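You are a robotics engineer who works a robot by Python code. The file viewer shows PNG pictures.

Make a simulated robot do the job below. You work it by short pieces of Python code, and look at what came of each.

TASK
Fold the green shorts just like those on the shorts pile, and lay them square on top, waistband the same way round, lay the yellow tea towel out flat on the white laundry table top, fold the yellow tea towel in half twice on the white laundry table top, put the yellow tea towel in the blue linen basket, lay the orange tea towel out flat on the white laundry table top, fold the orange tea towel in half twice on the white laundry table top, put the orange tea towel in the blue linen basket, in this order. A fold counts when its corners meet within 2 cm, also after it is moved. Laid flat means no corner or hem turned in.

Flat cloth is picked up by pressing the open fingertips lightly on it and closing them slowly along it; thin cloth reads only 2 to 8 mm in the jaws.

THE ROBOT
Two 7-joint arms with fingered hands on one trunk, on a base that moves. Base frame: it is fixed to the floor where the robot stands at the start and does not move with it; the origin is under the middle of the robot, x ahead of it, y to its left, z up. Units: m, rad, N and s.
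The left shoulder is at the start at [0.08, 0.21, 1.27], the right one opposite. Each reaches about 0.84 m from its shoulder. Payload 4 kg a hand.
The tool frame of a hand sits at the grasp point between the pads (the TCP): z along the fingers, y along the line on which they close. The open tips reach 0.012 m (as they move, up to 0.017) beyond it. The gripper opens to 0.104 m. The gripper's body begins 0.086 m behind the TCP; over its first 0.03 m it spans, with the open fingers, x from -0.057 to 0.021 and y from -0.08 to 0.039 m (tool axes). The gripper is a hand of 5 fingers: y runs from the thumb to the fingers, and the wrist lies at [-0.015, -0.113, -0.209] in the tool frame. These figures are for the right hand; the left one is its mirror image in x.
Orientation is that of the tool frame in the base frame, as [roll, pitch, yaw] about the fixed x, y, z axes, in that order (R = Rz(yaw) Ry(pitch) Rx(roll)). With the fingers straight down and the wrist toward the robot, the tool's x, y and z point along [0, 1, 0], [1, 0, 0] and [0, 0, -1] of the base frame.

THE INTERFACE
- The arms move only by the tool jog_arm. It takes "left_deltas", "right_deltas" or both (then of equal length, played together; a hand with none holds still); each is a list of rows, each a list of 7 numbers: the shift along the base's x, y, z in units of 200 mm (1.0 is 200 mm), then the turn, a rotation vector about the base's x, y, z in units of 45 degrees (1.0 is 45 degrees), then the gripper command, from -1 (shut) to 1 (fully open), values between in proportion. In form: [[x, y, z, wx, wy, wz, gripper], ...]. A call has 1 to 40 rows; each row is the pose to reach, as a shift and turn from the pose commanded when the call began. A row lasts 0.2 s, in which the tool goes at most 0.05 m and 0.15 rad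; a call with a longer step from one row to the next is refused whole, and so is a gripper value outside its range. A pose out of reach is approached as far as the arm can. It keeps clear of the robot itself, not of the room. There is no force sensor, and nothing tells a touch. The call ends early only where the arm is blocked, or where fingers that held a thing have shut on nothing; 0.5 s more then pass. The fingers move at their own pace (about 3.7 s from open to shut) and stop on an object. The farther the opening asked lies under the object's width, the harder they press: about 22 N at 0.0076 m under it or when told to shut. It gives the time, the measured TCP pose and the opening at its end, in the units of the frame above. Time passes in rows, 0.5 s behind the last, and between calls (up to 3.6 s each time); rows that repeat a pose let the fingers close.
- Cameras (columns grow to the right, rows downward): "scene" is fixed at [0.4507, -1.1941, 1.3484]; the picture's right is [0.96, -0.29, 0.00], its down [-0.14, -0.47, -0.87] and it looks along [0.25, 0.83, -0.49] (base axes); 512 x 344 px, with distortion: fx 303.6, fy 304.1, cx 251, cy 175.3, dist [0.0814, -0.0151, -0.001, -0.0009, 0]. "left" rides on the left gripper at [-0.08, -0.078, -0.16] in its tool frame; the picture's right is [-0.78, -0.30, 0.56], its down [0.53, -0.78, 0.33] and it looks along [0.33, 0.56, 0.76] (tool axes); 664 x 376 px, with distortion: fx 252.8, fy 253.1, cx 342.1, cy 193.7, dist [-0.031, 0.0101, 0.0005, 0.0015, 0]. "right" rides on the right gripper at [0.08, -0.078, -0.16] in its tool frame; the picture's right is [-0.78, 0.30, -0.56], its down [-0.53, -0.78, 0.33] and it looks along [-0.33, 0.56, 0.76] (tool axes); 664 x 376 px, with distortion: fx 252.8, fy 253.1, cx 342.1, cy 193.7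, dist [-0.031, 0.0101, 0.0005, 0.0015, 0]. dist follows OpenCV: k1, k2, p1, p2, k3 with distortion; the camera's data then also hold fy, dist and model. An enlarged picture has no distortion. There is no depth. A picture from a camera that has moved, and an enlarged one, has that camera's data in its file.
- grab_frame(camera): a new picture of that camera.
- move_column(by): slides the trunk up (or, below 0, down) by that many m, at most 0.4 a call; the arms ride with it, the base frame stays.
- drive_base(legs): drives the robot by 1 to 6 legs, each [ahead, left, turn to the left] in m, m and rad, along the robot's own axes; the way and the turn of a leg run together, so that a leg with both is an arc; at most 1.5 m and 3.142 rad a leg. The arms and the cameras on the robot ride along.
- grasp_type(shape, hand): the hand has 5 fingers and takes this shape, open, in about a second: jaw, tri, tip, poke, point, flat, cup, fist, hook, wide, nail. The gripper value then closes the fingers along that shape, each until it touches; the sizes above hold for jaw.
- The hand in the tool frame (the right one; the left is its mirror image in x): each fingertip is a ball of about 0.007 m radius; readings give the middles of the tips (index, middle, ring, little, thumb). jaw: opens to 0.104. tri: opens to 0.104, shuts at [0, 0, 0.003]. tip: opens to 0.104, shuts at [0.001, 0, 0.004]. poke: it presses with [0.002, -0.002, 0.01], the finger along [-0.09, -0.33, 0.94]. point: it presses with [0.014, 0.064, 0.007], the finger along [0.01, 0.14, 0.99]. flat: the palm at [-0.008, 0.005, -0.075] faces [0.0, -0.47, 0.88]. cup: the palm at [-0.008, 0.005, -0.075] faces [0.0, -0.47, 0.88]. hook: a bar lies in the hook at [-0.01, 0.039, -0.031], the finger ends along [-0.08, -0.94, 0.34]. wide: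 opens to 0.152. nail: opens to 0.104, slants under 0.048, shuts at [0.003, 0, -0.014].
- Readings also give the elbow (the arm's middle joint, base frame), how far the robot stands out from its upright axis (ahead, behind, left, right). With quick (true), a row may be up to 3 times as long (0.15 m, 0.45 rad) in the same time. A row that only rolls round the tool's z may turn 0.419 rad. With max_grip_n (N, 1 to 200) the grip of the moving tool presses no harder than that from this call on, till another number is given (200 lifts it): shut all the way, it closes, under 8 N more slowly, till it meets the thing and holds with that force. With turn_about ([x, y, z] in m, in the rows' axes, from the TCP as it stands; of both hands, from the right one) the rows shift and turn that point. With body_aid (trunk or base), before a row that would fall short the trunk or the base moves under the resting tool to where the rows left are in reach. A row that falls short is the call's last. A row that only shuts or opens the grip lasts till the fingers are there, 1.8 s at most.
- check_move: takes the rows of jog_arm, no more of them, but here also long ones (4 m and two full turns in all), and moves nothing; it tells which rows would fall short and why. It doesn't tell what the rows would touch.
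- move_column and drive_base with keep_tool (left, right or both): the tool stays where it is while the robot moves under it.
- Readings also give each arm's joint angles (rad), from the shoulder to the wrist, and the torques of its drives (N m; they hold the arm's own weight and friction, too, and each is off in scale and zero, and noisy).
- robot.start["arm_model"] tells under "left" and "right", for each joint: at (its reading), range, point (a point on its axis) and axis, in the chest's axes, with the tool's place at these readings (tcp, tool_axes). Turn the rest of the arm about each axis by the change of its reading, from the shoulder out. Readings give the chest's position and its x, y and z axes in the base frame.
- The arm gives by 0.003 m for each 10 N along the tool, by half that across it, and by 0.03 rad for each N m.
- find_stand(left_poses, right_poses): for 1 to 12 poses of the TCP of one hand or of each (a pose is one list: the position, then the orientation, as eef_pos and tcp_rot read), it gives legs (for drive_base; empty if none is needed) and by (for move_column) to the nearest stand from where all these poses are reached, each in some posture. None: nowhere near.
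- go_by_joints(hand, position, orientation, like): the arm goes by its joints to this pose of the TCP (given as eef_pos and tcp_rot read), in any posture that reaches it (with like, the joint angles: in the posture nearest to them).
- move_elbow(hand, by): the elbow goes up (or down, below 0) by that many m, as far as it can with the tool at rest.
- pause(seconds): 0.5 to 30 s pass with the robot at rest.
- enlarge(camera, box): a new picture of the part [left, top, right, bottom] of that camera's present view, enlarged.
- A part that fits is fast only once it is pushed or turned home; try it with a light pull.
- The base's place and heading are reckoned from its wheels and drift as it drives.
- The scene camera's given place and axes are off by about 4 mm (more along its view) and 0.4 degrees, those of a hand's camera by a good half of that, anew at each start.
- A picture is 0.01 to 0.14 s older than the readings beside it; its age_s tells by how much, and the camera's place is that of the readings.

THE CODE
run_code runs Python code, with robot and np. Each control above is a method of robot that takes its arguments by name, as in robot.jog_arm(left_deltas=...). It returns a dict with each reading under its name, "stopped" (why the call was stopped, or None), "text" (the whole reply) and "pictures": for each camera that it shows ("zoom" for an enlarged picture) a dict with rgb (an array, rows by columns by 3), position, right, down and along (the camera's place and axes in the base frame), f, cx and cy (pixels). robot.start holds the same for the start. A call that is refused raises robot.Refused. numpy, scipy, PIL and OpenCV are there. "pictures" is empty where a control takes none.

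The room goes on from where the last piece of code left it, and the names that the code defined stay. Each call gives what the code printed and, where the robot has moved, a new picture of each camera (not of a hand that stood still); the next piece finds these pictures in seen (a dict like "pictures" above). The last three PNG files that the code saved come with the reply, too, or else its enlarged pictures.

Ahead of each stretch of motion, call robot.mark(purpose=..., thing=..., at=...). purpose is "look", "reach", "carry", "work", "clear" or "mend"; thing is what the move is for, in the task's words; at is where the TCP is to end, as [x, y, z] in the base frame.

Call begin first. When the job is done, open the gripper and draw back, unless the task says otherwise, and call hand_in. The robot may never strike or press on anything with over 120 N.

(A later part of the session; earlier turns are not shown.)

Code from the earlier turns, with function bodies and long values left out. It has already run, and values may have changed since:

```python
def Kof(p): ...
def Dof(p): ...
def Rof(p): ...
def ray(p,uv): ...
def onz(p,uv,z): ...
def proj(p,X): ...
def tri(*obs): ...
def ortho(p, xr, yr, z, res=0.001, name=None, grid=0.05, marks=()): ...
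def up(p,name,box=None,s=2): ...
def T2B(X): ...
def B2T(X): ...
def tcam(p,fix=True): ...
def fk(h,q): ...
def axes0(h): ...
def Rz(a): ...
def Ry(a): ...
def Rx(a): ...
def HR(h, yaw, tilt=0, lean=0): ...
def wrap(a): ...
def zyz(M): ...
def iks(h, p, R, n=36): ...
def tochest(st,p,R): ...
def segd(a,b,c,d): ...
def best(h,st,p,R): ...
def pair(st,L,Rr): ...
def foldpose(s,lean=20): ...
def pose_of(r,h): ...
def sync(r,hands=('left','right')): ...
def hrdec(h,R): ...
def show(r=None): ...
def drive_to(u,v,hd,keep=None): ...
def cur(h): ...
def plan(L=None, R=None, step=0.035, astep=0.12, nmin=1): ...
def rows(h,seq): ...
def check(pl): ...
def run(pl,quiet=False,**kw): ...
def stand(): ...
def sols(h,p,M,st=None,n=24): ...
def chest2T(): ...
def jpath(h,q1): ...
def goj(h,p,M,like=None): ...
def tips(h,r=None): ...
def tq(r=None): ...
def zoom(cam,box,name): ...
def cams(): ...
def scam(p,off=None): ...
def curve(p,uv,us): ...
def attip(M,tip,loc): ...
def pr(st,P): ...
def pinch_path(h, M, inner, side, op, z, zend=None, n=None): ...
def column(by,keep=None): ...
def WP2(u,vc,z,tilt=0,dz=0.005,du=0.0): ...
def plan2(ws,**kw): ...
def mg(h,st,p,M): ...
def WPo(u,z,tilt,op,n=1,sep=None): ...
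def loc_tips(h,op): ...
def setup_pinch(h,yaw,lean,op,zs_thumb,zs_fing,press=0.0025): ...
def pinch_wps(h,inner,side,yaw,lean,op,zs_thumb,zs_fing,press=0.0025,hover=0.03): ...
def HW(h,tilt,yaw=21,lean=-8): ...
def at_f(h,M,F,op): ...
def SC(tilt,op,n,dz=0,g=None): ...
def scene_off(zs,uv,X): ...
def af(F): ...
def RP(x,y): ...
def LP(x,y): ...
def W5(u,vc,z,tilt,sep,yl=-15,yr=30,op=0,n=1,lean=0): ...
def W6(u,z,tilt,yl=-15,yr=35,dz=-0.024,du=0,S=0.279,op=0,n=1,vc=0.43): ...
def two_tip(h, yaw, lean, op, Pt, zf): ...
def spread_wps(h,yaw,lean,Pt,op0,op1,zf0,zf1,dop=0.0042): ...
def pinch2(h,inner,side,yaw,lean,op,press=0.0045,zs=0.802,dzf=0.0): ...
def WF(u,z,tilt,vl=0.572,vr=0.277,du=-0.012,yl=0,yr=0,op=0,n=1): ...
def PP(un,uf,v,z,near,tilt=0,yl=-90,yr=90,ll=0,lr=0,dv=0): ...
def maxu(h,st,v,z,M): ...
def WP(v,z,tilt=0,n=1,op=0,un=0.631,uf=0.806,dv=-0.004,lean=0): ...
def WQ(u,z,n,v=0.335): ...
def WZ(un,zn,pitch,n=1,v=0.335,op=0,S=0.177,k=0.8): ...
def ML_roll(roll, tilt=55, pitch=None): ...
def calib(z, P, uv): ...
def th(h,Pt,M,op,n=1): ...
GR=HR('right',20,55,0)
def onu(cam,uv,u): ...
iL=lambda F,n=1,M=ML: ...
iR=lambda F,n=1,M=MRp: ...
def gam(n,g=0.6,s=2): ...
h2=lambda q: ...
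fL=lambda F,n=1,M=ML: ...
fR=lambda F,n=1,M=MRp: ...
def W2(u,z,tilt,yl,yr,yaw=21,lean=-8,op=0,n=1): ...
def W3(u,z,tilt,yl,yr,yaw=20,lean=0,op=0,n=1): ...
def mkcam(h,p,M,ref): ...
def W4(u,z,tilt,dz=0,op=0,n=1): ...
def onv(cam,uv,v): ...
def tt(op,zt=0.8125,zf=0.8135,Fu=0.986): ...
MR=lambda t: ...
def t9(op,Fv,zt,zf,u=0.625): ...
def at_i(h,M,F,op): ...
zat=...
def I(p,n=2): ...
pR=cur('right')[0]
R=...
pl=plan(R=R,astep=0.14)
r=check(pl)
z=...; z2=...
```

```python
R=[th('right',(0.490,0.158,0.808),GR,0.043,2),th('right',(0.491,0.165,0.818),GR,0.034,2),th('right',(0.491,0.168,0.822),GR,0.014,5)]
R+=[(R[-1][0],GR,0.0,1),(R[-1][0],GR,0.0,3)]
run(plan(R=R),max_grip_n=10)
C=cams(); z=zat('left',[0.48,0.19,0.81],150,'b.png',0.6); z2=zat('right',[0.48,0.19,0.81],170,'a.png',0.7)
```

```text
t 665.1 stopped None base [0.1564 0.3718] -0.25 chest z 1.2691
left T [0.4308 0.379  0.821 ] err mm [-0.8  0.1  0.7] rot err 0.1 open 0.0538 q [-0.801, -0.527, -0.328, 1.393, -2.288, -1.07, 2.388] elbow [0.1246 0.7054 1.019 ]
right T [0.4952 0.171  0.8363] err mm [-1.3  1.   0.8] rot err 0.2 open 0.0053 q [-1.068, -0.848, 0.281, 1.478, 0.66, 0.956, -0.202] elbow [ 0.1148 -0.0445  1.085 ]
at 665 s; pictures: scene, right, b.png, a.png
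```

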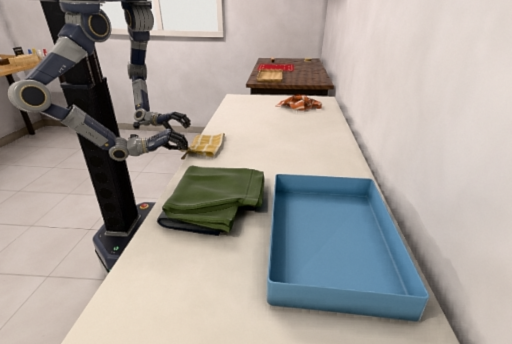

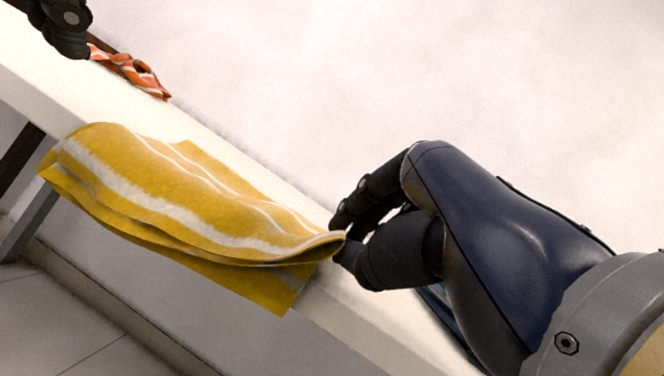

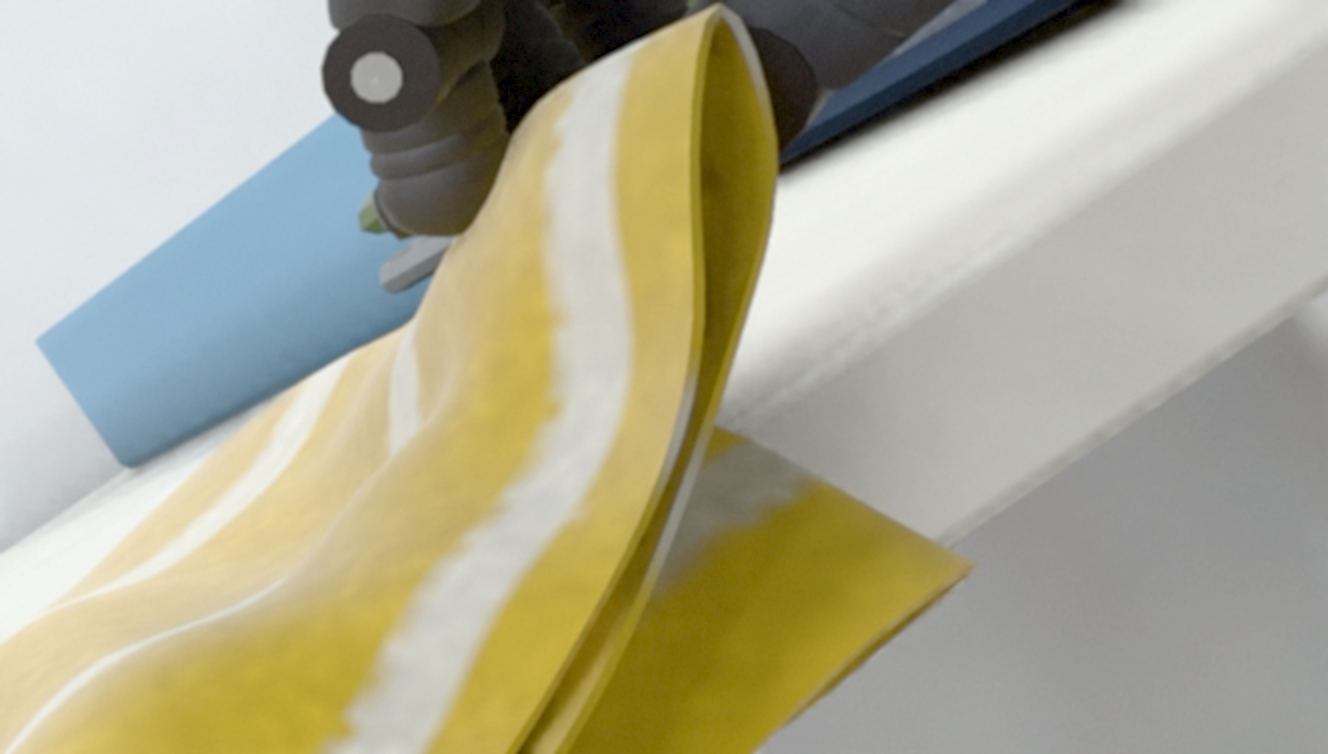

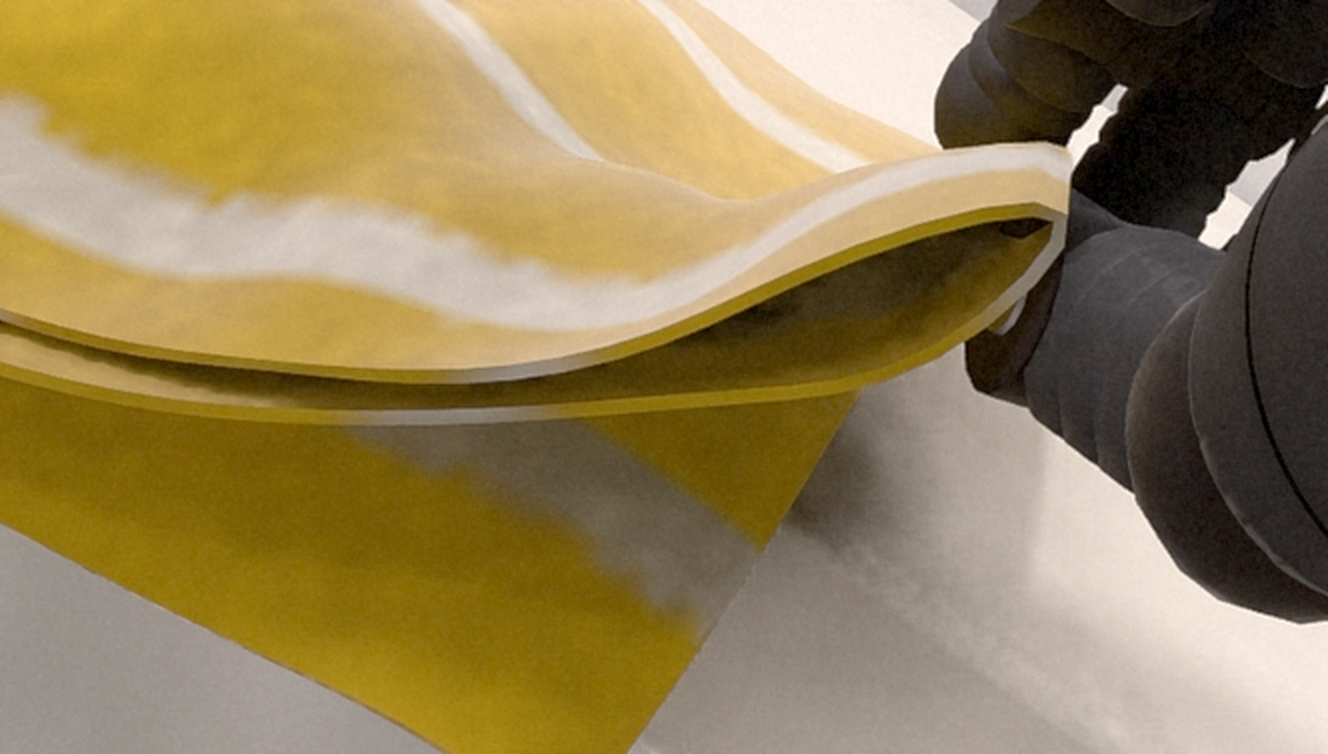

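```python
run(plan(R=[((0.500,0.171,0.87),GR,0,2),((0.508,0.171,0.905),GR,0,3)]))
C=cams(); z=zat('left',[0.48,0.28,0.81],260,'b.png',0.6); z2=zat('right',[0.48,0.27,0.82],330,'a.png',0.7)
```

```text
t 666.7 stopped None base [0.1564 0.3718] -0.25 chest z 1.2696
left T [0.4307 0.3792 0.8209] err mm [-1.   0.2  0.6] rot err 0.1 open 0.0538 q [-0.801, -0.525, -0.328, 1.389, -2.288, -1.072, 2.389] elbow [0.1255 0.7057 1.02  ]
right T [0.5069 0.1719 0.9055] err mm [-1.1  0.9  0.5] rot err 0.1 open 0.0048 q [-1.031, -0.977, 0.335, 1.761, 0.707, 0.791, -0.25] elbow [ 0.0958 -0.0588  1.118 ]
at 667 s; pictures: scene, right, b.png, a.png
```

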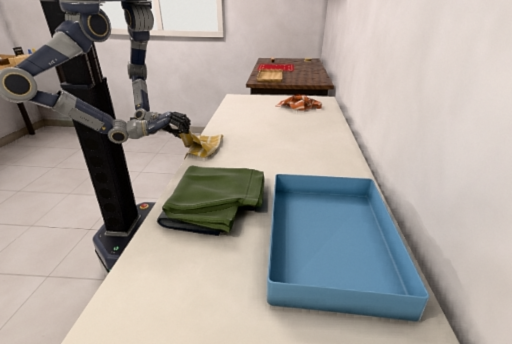

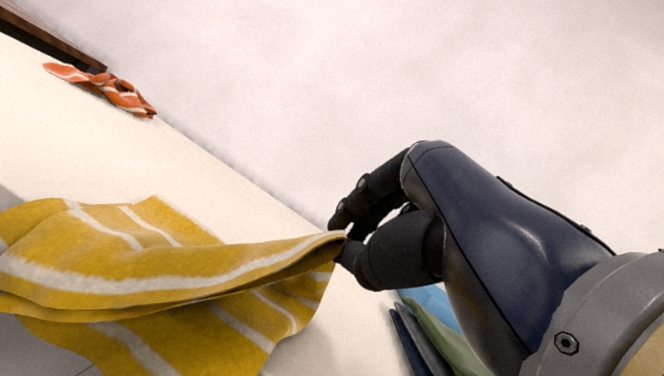

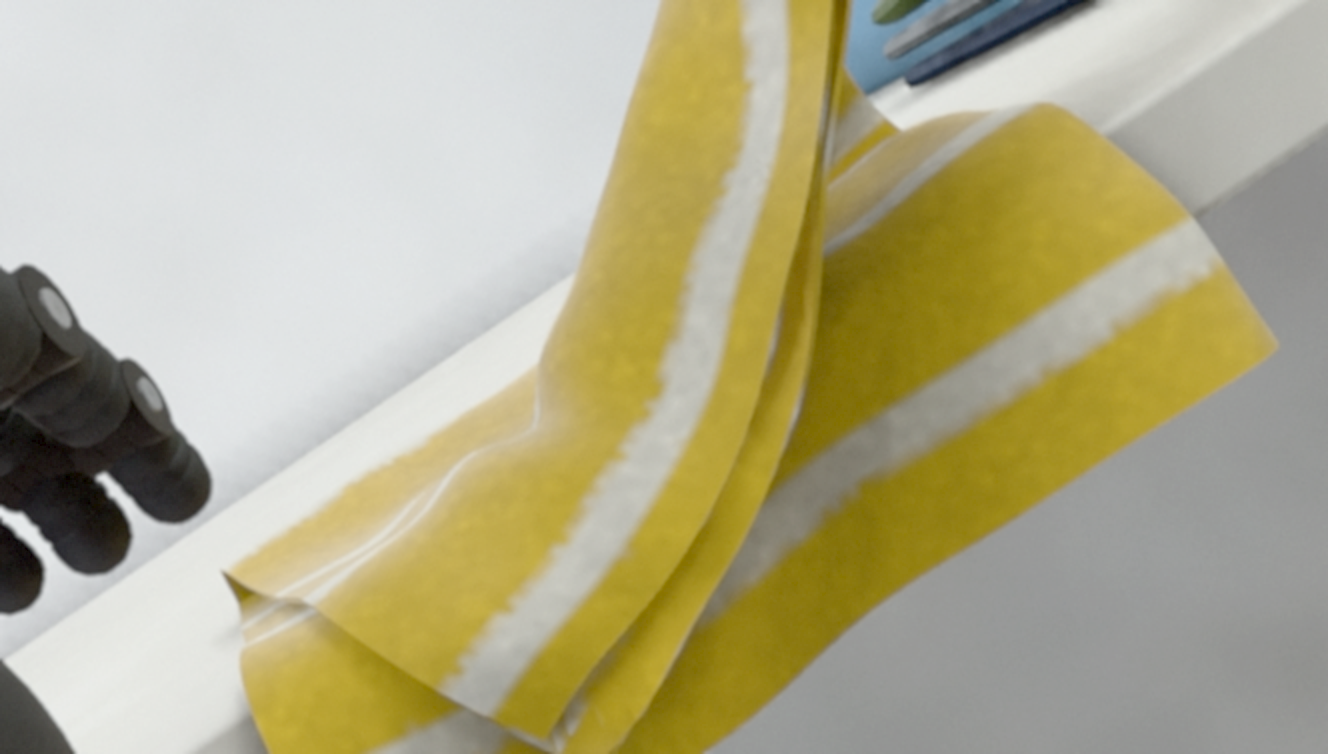

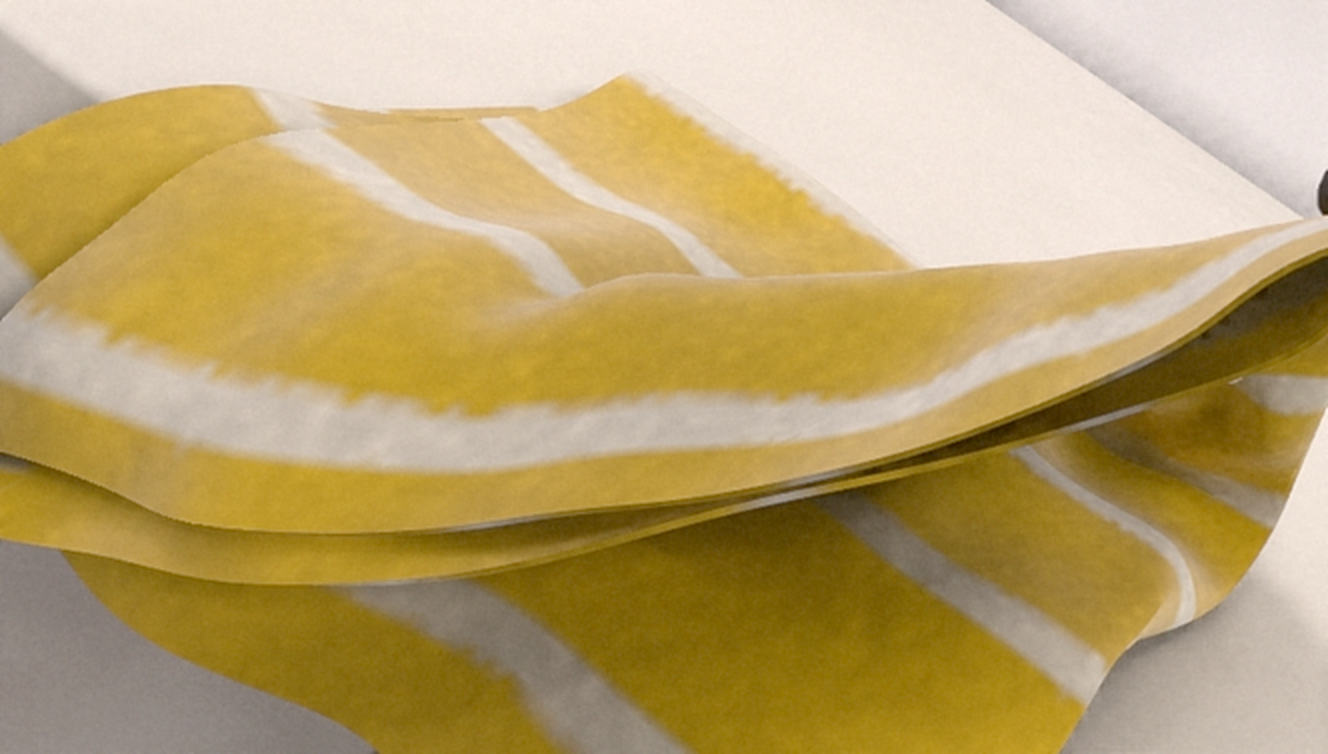

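```python
z=zoom('left',[340,170,520,300],'b.png'); gam('b.png',g=0.6)
z2=zoom('right',[0,230,220,376],'a.png'); gam('a.png',g=0.7)
zs=zoom('scene',[165,120,235,170],'c.png'); gam('c.png',g=0.7)
```

```text
at 667 s; pictures: b.png, a.png, c.png
```

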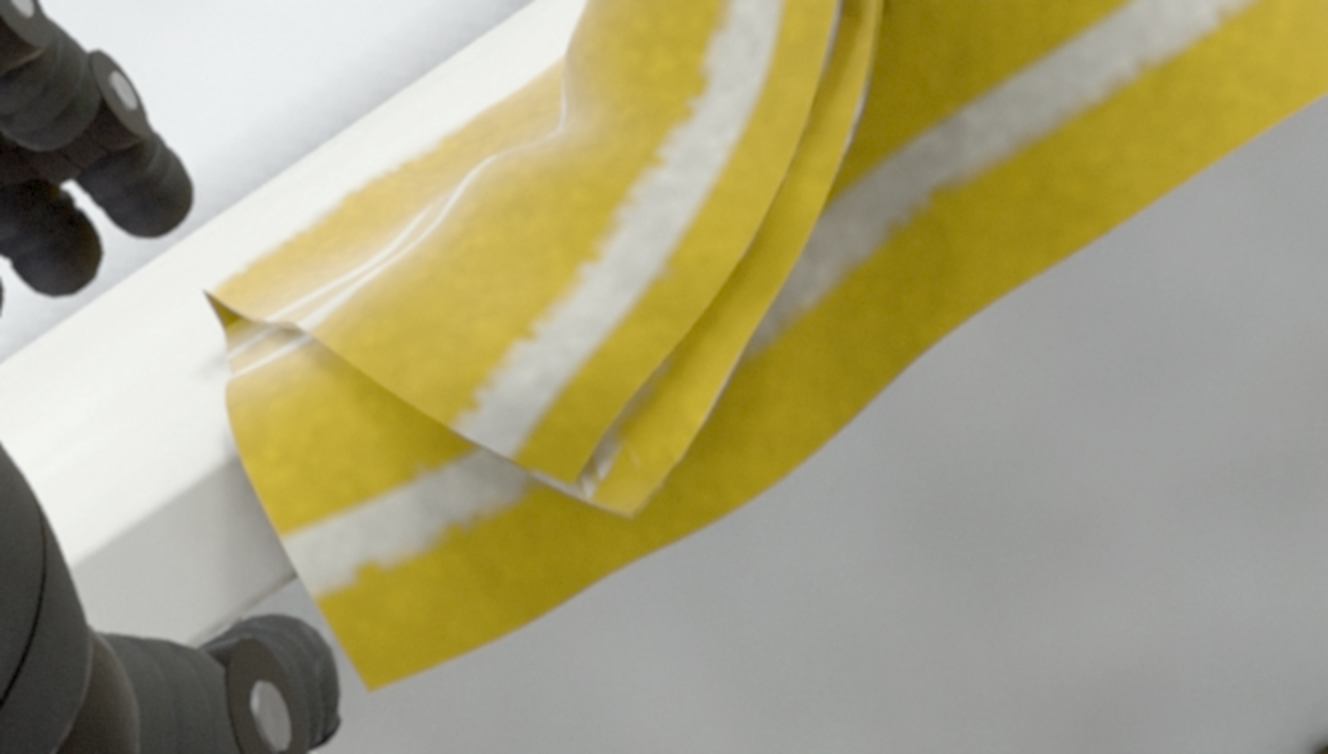

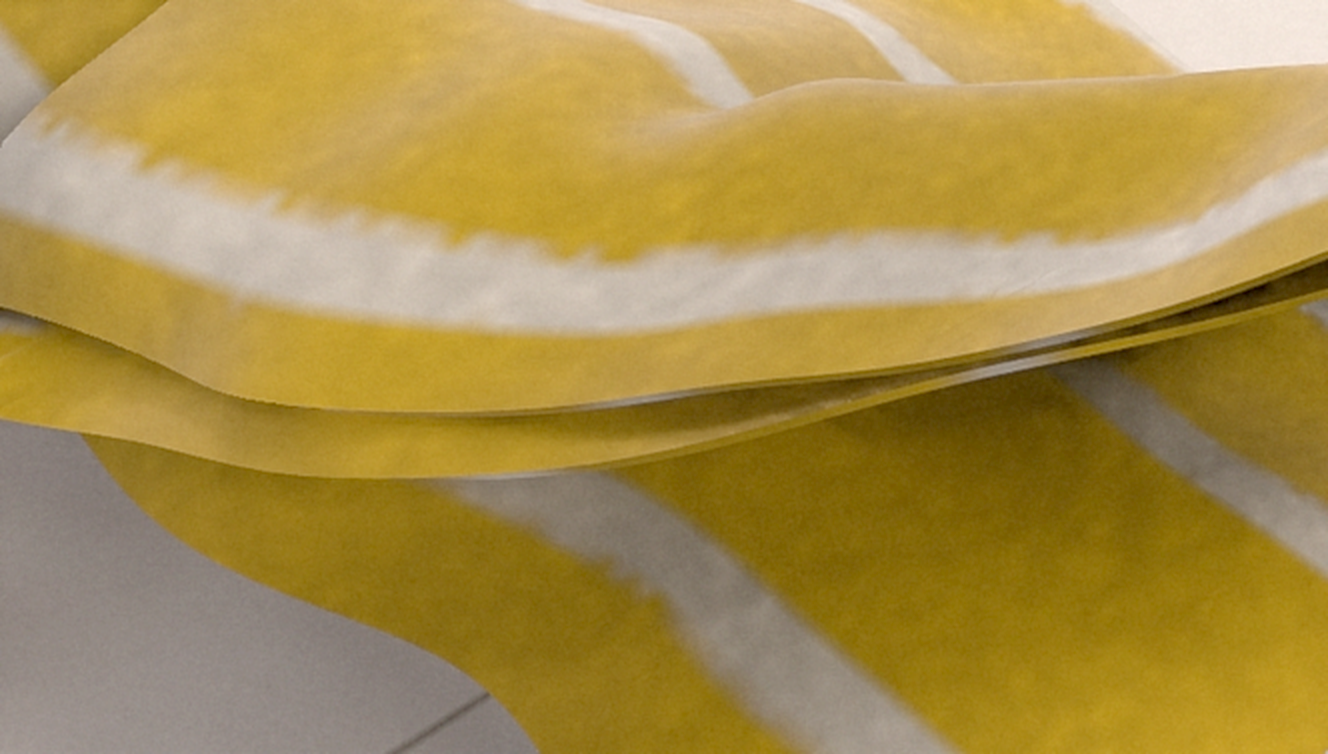

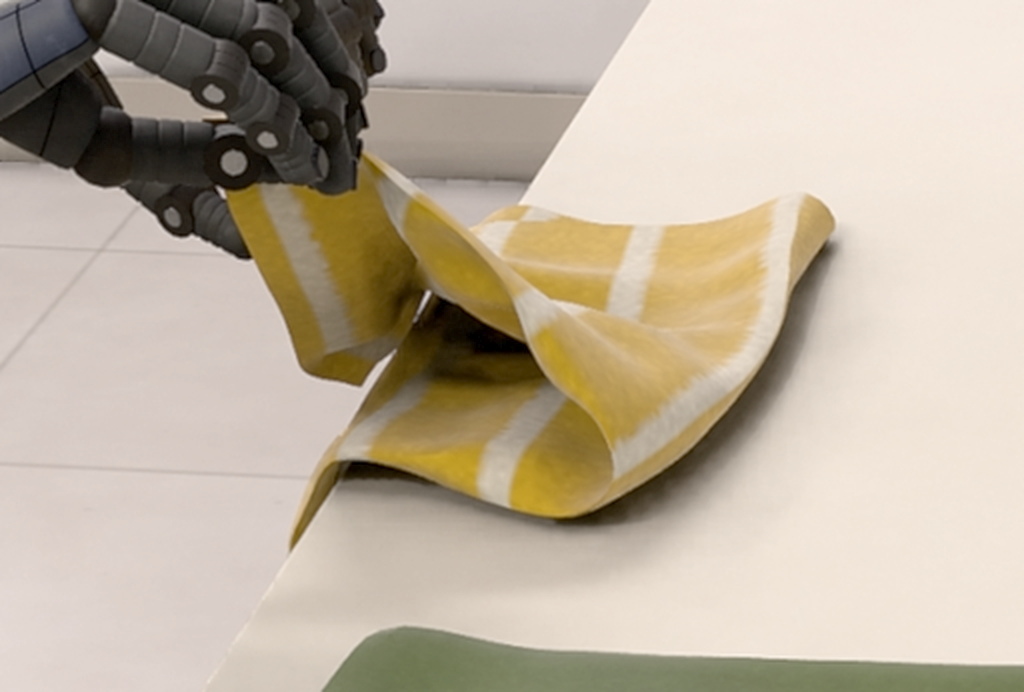

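```python
def curve3(c1,P1,c2,P2):
    P2=np.array(P2,float); t=np.linspace(0,len(P2)-1,300); Q=np.stack([np.interp(t,np.arange(len(P2)),P2[:,k]) for k in(0,1)],1); out=[]
    for p in P1:
        b=min((tri((c1,h2(p)),(c2,h2(q))) for q in Q),key=lambda x:x[1][0]); out.append(b); print(p,b)
    return out
DL=[(630,517),(675,463),(715,405),(755,335),(820,220),(860,110),(880,10)]
DR=[(0,415),(100,435),(200,455),(300,473),(400,478),(520,475),(640,460),(760,432),(880,398),(1000,368)]
_=curve3(z,DL,z2,DR)
off=calib(zs,tips('right')[1],h2((335,172))); print(off)
print('D by scene',tri((z,h2((630,517))),(scam(zs,off),h2((362,385)))))
print('lower edge',onu(z,h2((370,688)),0.488),onu(z,h2((900,370)),0.488))
```

```text
(630, 517) (array([0.7262, 0.2978, 0.6603]), [0.0032, 0.0032])
(675, 463) (array([0.6759, 0.286 , 0.6879]), [0.0, 0.0])
(715, 405) (array([0.6092, 0.281 , 0.7188]), [0.0, 0.0])
(755, 335) (array([0.4541, 0.3048, 0.7782]), [0.0, 0.0])
(820, 220) (array([0.4507, 0.2883, 0.7877]), [0.0, 0.0])
(860, 110) (array([0.439 , 0.2792, 0.8005]), [0.0, 0.0])
(880, 10) (array([0.4243, 0.2759, 0.8131]), [0.0, 0.0])
[0.0046 0.0013 0.    ]
D by scene (array([0.4608, 0.3344, 0.7637]), [0.0001, 0.0001])
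lower edge [0.488  0.3842 0.7545] [0.488  0.2784 0.7482]
at 667 s; pictures: none, as the robot has not moved
```

```python
G2=HR('left',-20,62,0)
L=[th('left',(0.425,0.345,0.762),G2,0.072,3),th('left',(0.445,0.320,0.755),G2,0.078,2),th('left',(0.473,0.312,0.757),G2,0.078,3),th('left',(0.474,0.313,0.780),G2,0.070,3)]
pl=plan(L=L); r=check(pl)
if 'every row' in r['text']:
    robot.mark(purpose='mend',thing='yellow tea towel',at=T2B(pl['left'][-1][0]).tolist())
    run(pl)
    C=cams(); z=zat('left',[0.475,0.315,0.79],170,'b.png',0.6)
    z2=zoom('right',[0,200,260,376],'a.png'); gam('a.png',g=0.7)
    zs=zoom('scene',[165,120,235,170],'c.png'); gam('c.png',g=0.7)
```

```text
11 rows: every row is in reach
left fingertips at the last pose, as now bent (base frame): [[0.581, 0.079, 0.848], [0.592, 0.091, 0.848], [0.601, 0.106, 0.85], [0.604, 0.124, 0.858], [0.56, 0.106, 0.787]]
t 669.8 stopped None base [0.1564 0.3718] -0.25 chest z 1.2696
left T [0.4897 0.3069 0.8199] err mm [-0.6 -0.2  1. ] rot err 0.3 open 0.0704 q [-0.744, -0.209, -0.424, 1.126, -2.26, -1.14, 2.388] elbow [0.1827 0.6407 0.98  ]
right T [0.5074 0.1721 0.906 ] err mm [-0.6  1.1  1. ] rot err 0.1 open 0.0048 q [-1.031, -0.977, 0.337, 1.763, 0.707, 0.789, -0.25] elbow [ 0.0954 -0.0579  1.118 ]
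at 670 s; pictures: scene, left, b.png, a.png, c.png
```

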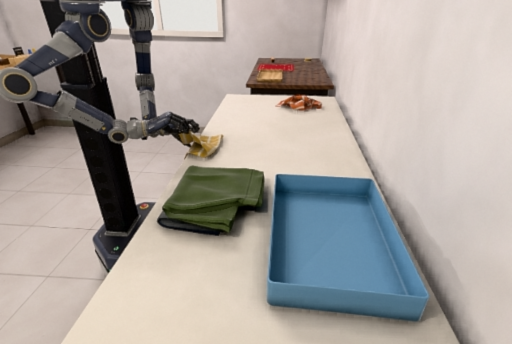

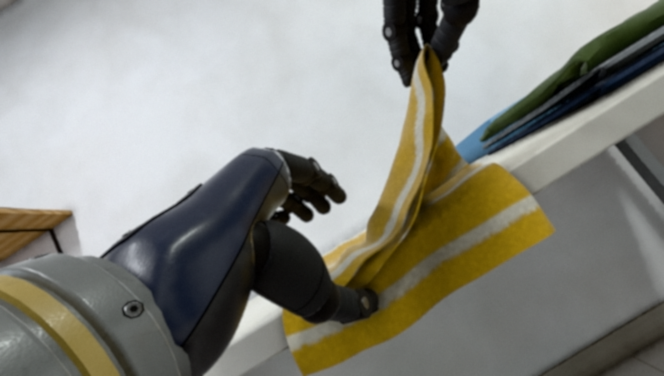

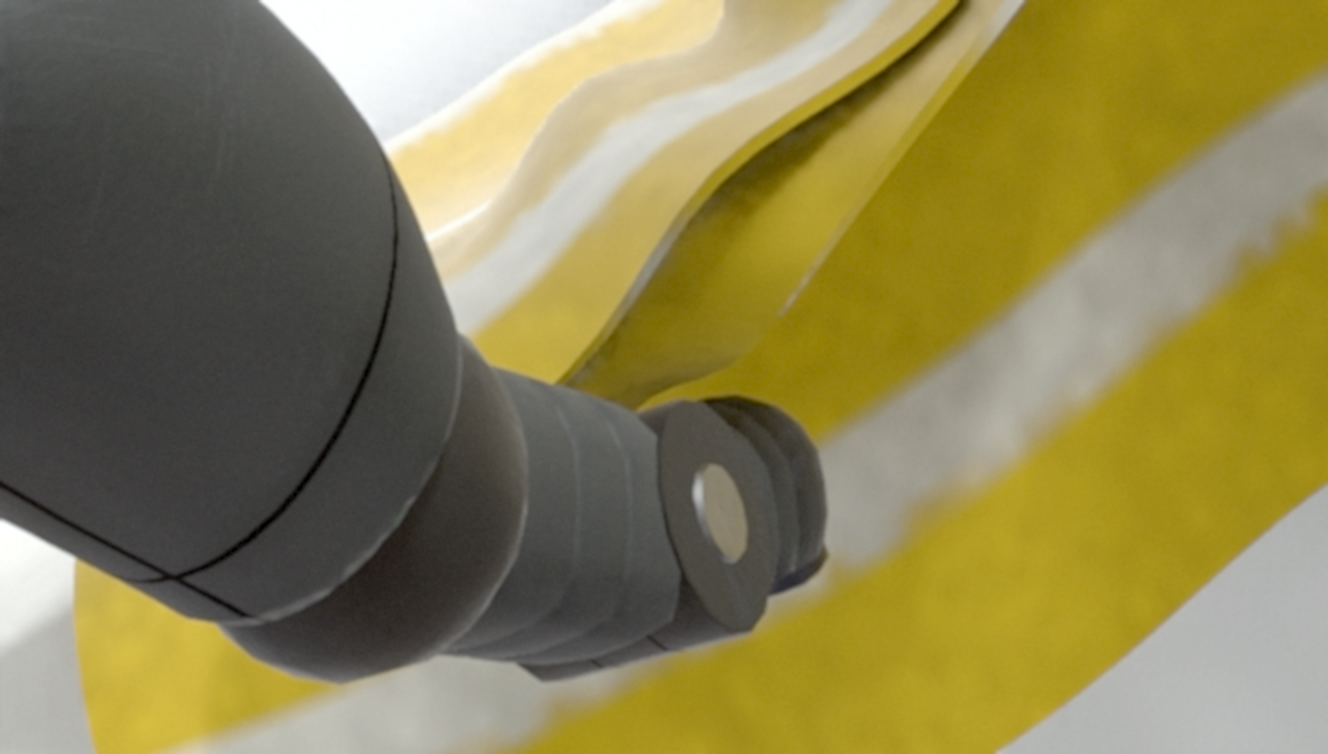

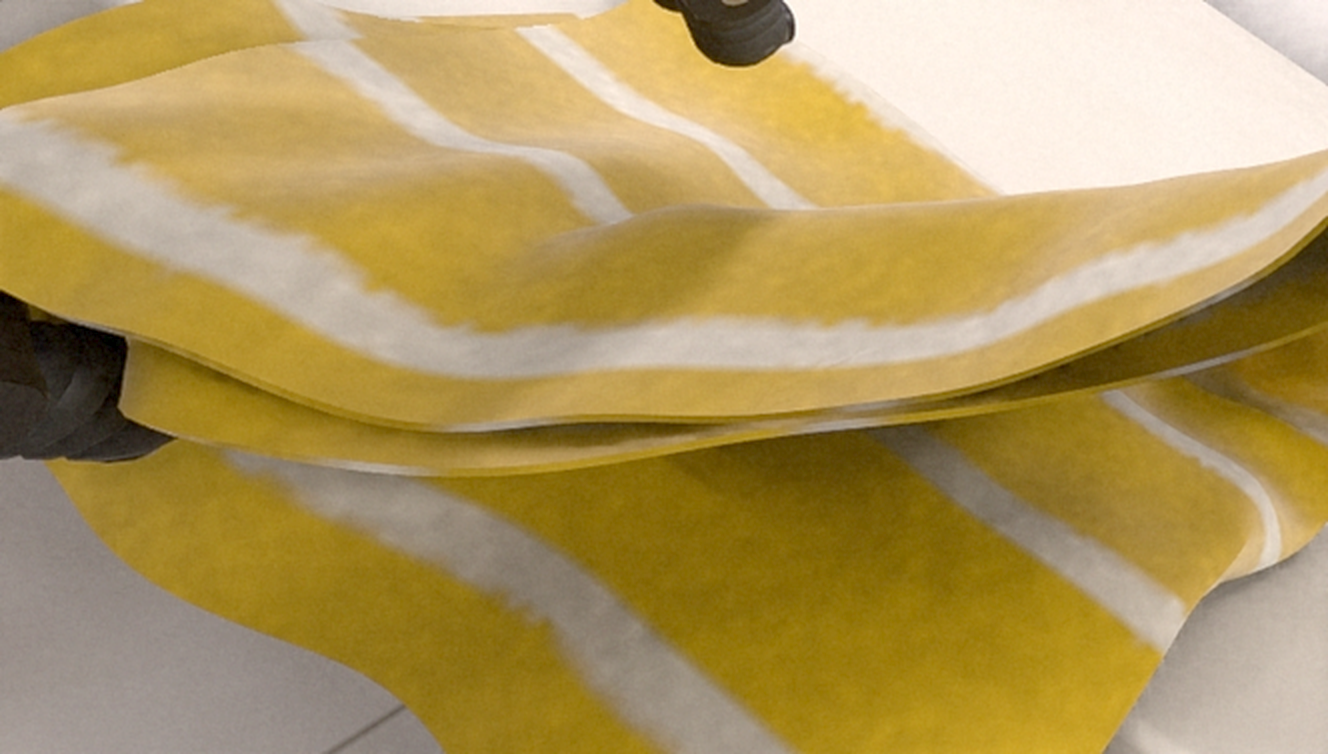

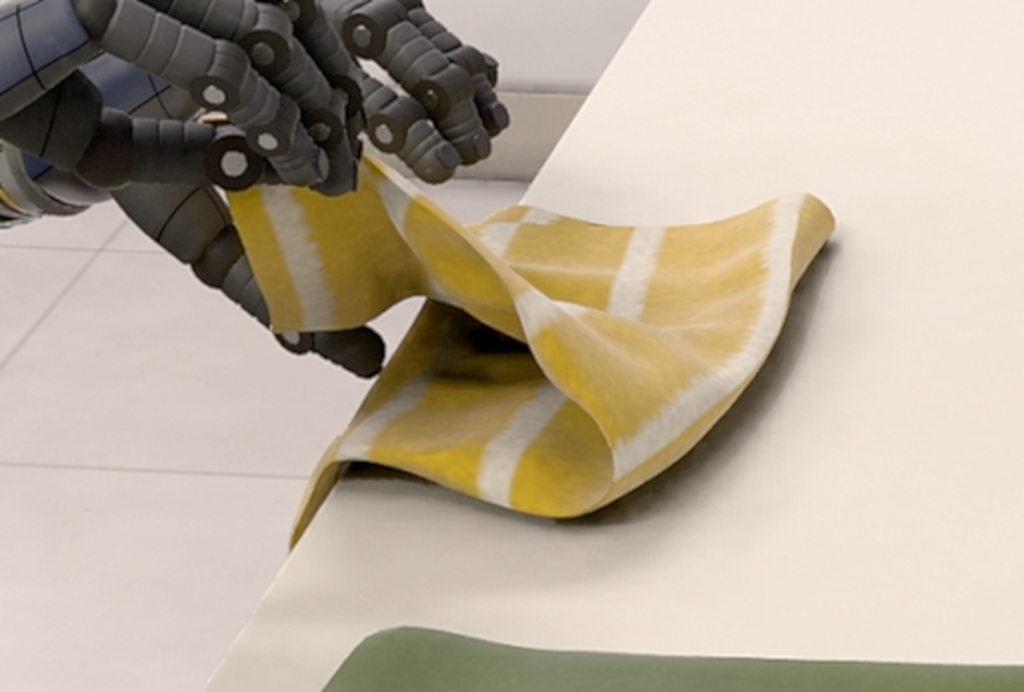

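```python
L=[th('left',(0.469,0.315,0.800),G2,0.056,3),th('left',(0.466,0.316,0.820),HR('left',-20,60,0),0.036,4)]
run(plan(L=L))
C=cams(); z=zat('left',[0.465,0.315,0.83],170,'b.png',0.6)
z2=zoom('right',[0,150,260,330],'a.png'); gam('a.png',g=0.7)
zs=zoom('scene',[165,115,235,165],'c.png'); gam('c.png',g=0.7)
```

```text
t 671.7 stopped None base [0.1564 0.3718] -0.25 chest z 1.2697
left T [0.4751 0.3124 0.8444] err mm [-0.5 -0.1  0.9] rot err 0.3 open 0.0361 q [-0.695, -0.307, -0.449, 1.295, -2.26, -1.063, 2.304] elbow [0.1588 0.6567 0.989 ]
right T [0.5073 0.1722 0.9061] err mm [-0.7  1.2  1.1] rot err 0.1 open 0.0048 q [-1.031, -0.977, 0.335, 1.763, 0.707, 0.791, -0.25] elbow [ 0.0954 -0.0579  1.118 ]
at 672 s; pictures: scene, left, b.png, a.png, c.png
```

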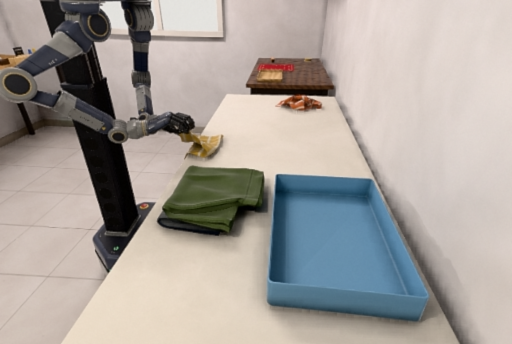

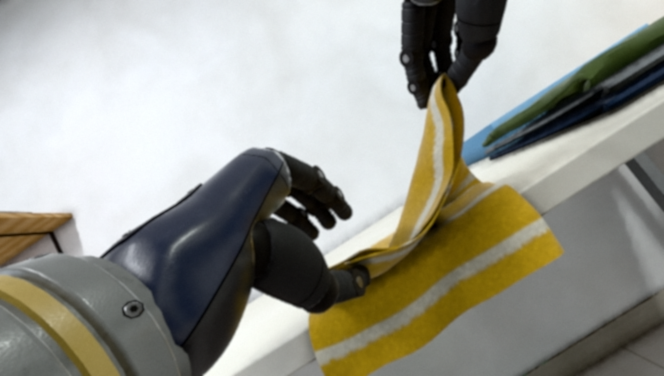

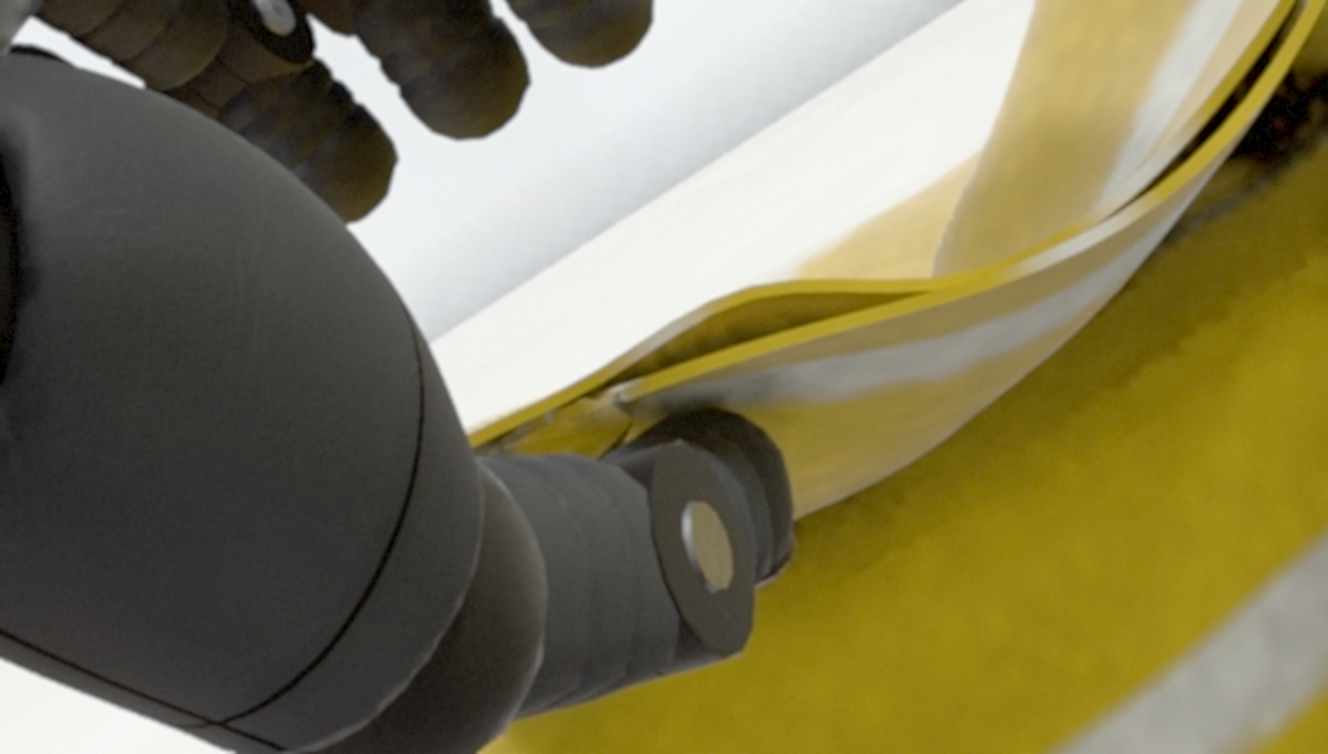

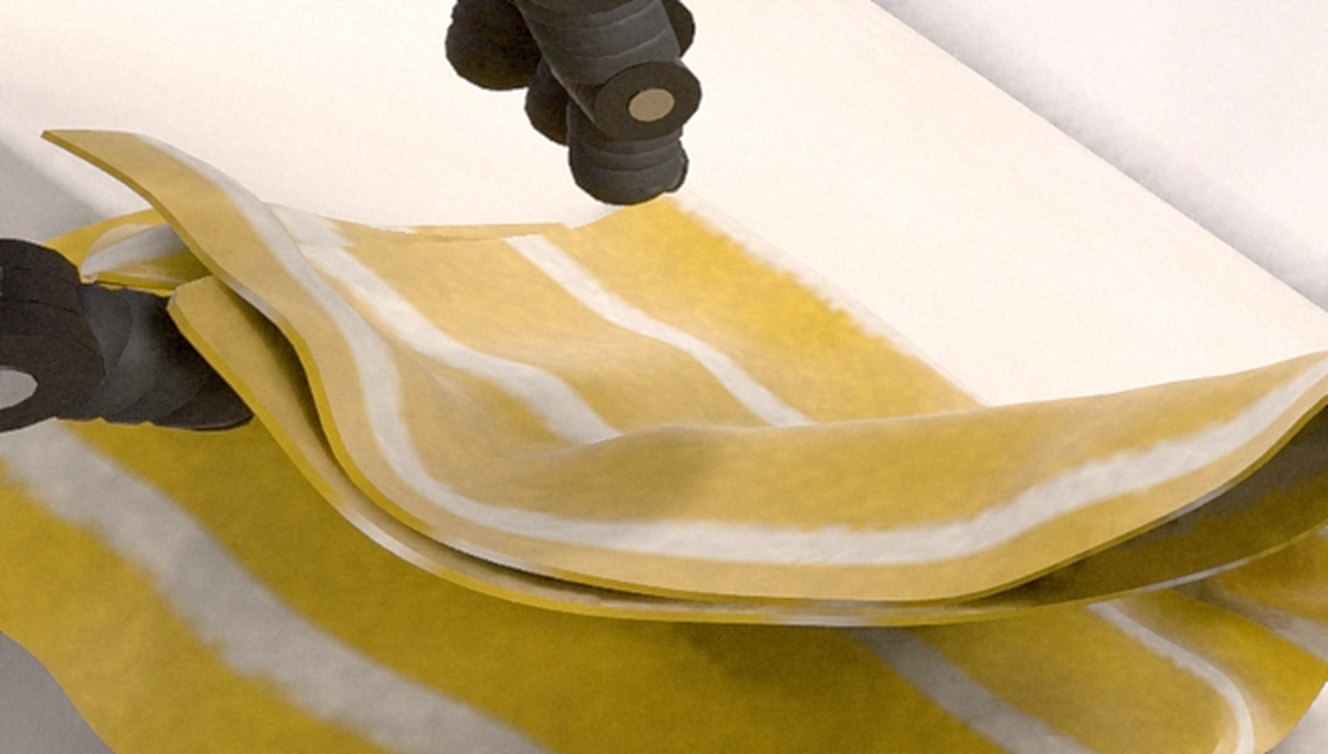

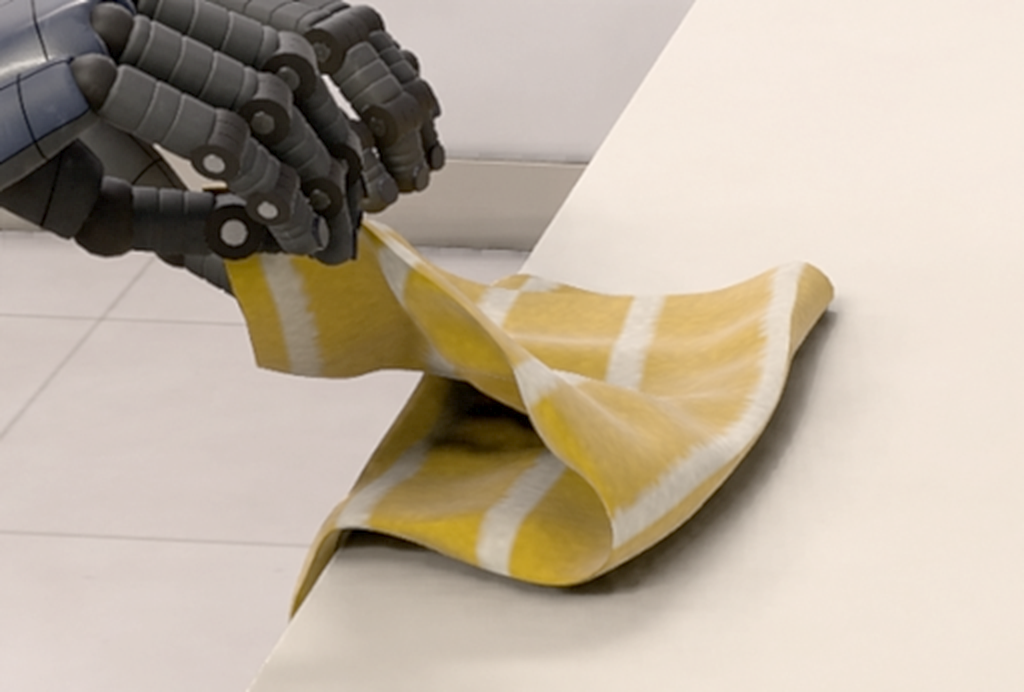

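```python
G3=HR('left',-20,60,0)
L=[th('left',(0.432,0.330,0.819),G3,0.046,4),th('left',(0.415,0.325,0.795),HR('left',-10,66,0),0.062,3)]
run(plan(L=L))
C=cams(); z=zat('left',[0.465,0.315,0.79],170,'b.png',0.6)
z2=zoom('right',[0,200,260,376],'a.png'); gam('a.png',g=0.7)
zs=zoom('scene',[165,120,235,170],'c.png'); gam('c.png',g=0.7)
```

```text
t 673.7 stopped None base [0.1564 0.3718] -0.25 chest z 1.2698
left T [0.4268 0.3227 0.8318] err mm [-1.  -0.   0.4] rot err 0.2 open 0.0623 q [-0.579, -0.19, -0.866, 1.04, -2.054, -1.555, 2.244] elbow [0.1866 0.6315 0.978 ]
right T [0.5073 0.172  0.9061] err mm [-0.7  1.   1.1] rot err 0.1 open 0.0048 q [-1.031, -0.977, 0.335, 1.763, 0.707, 0.791, -0.25] elbow [ 0.0954 -0.0579  1.118 ]
at 674 s; pictures: scene, left, b.png, a.png, c.png
```

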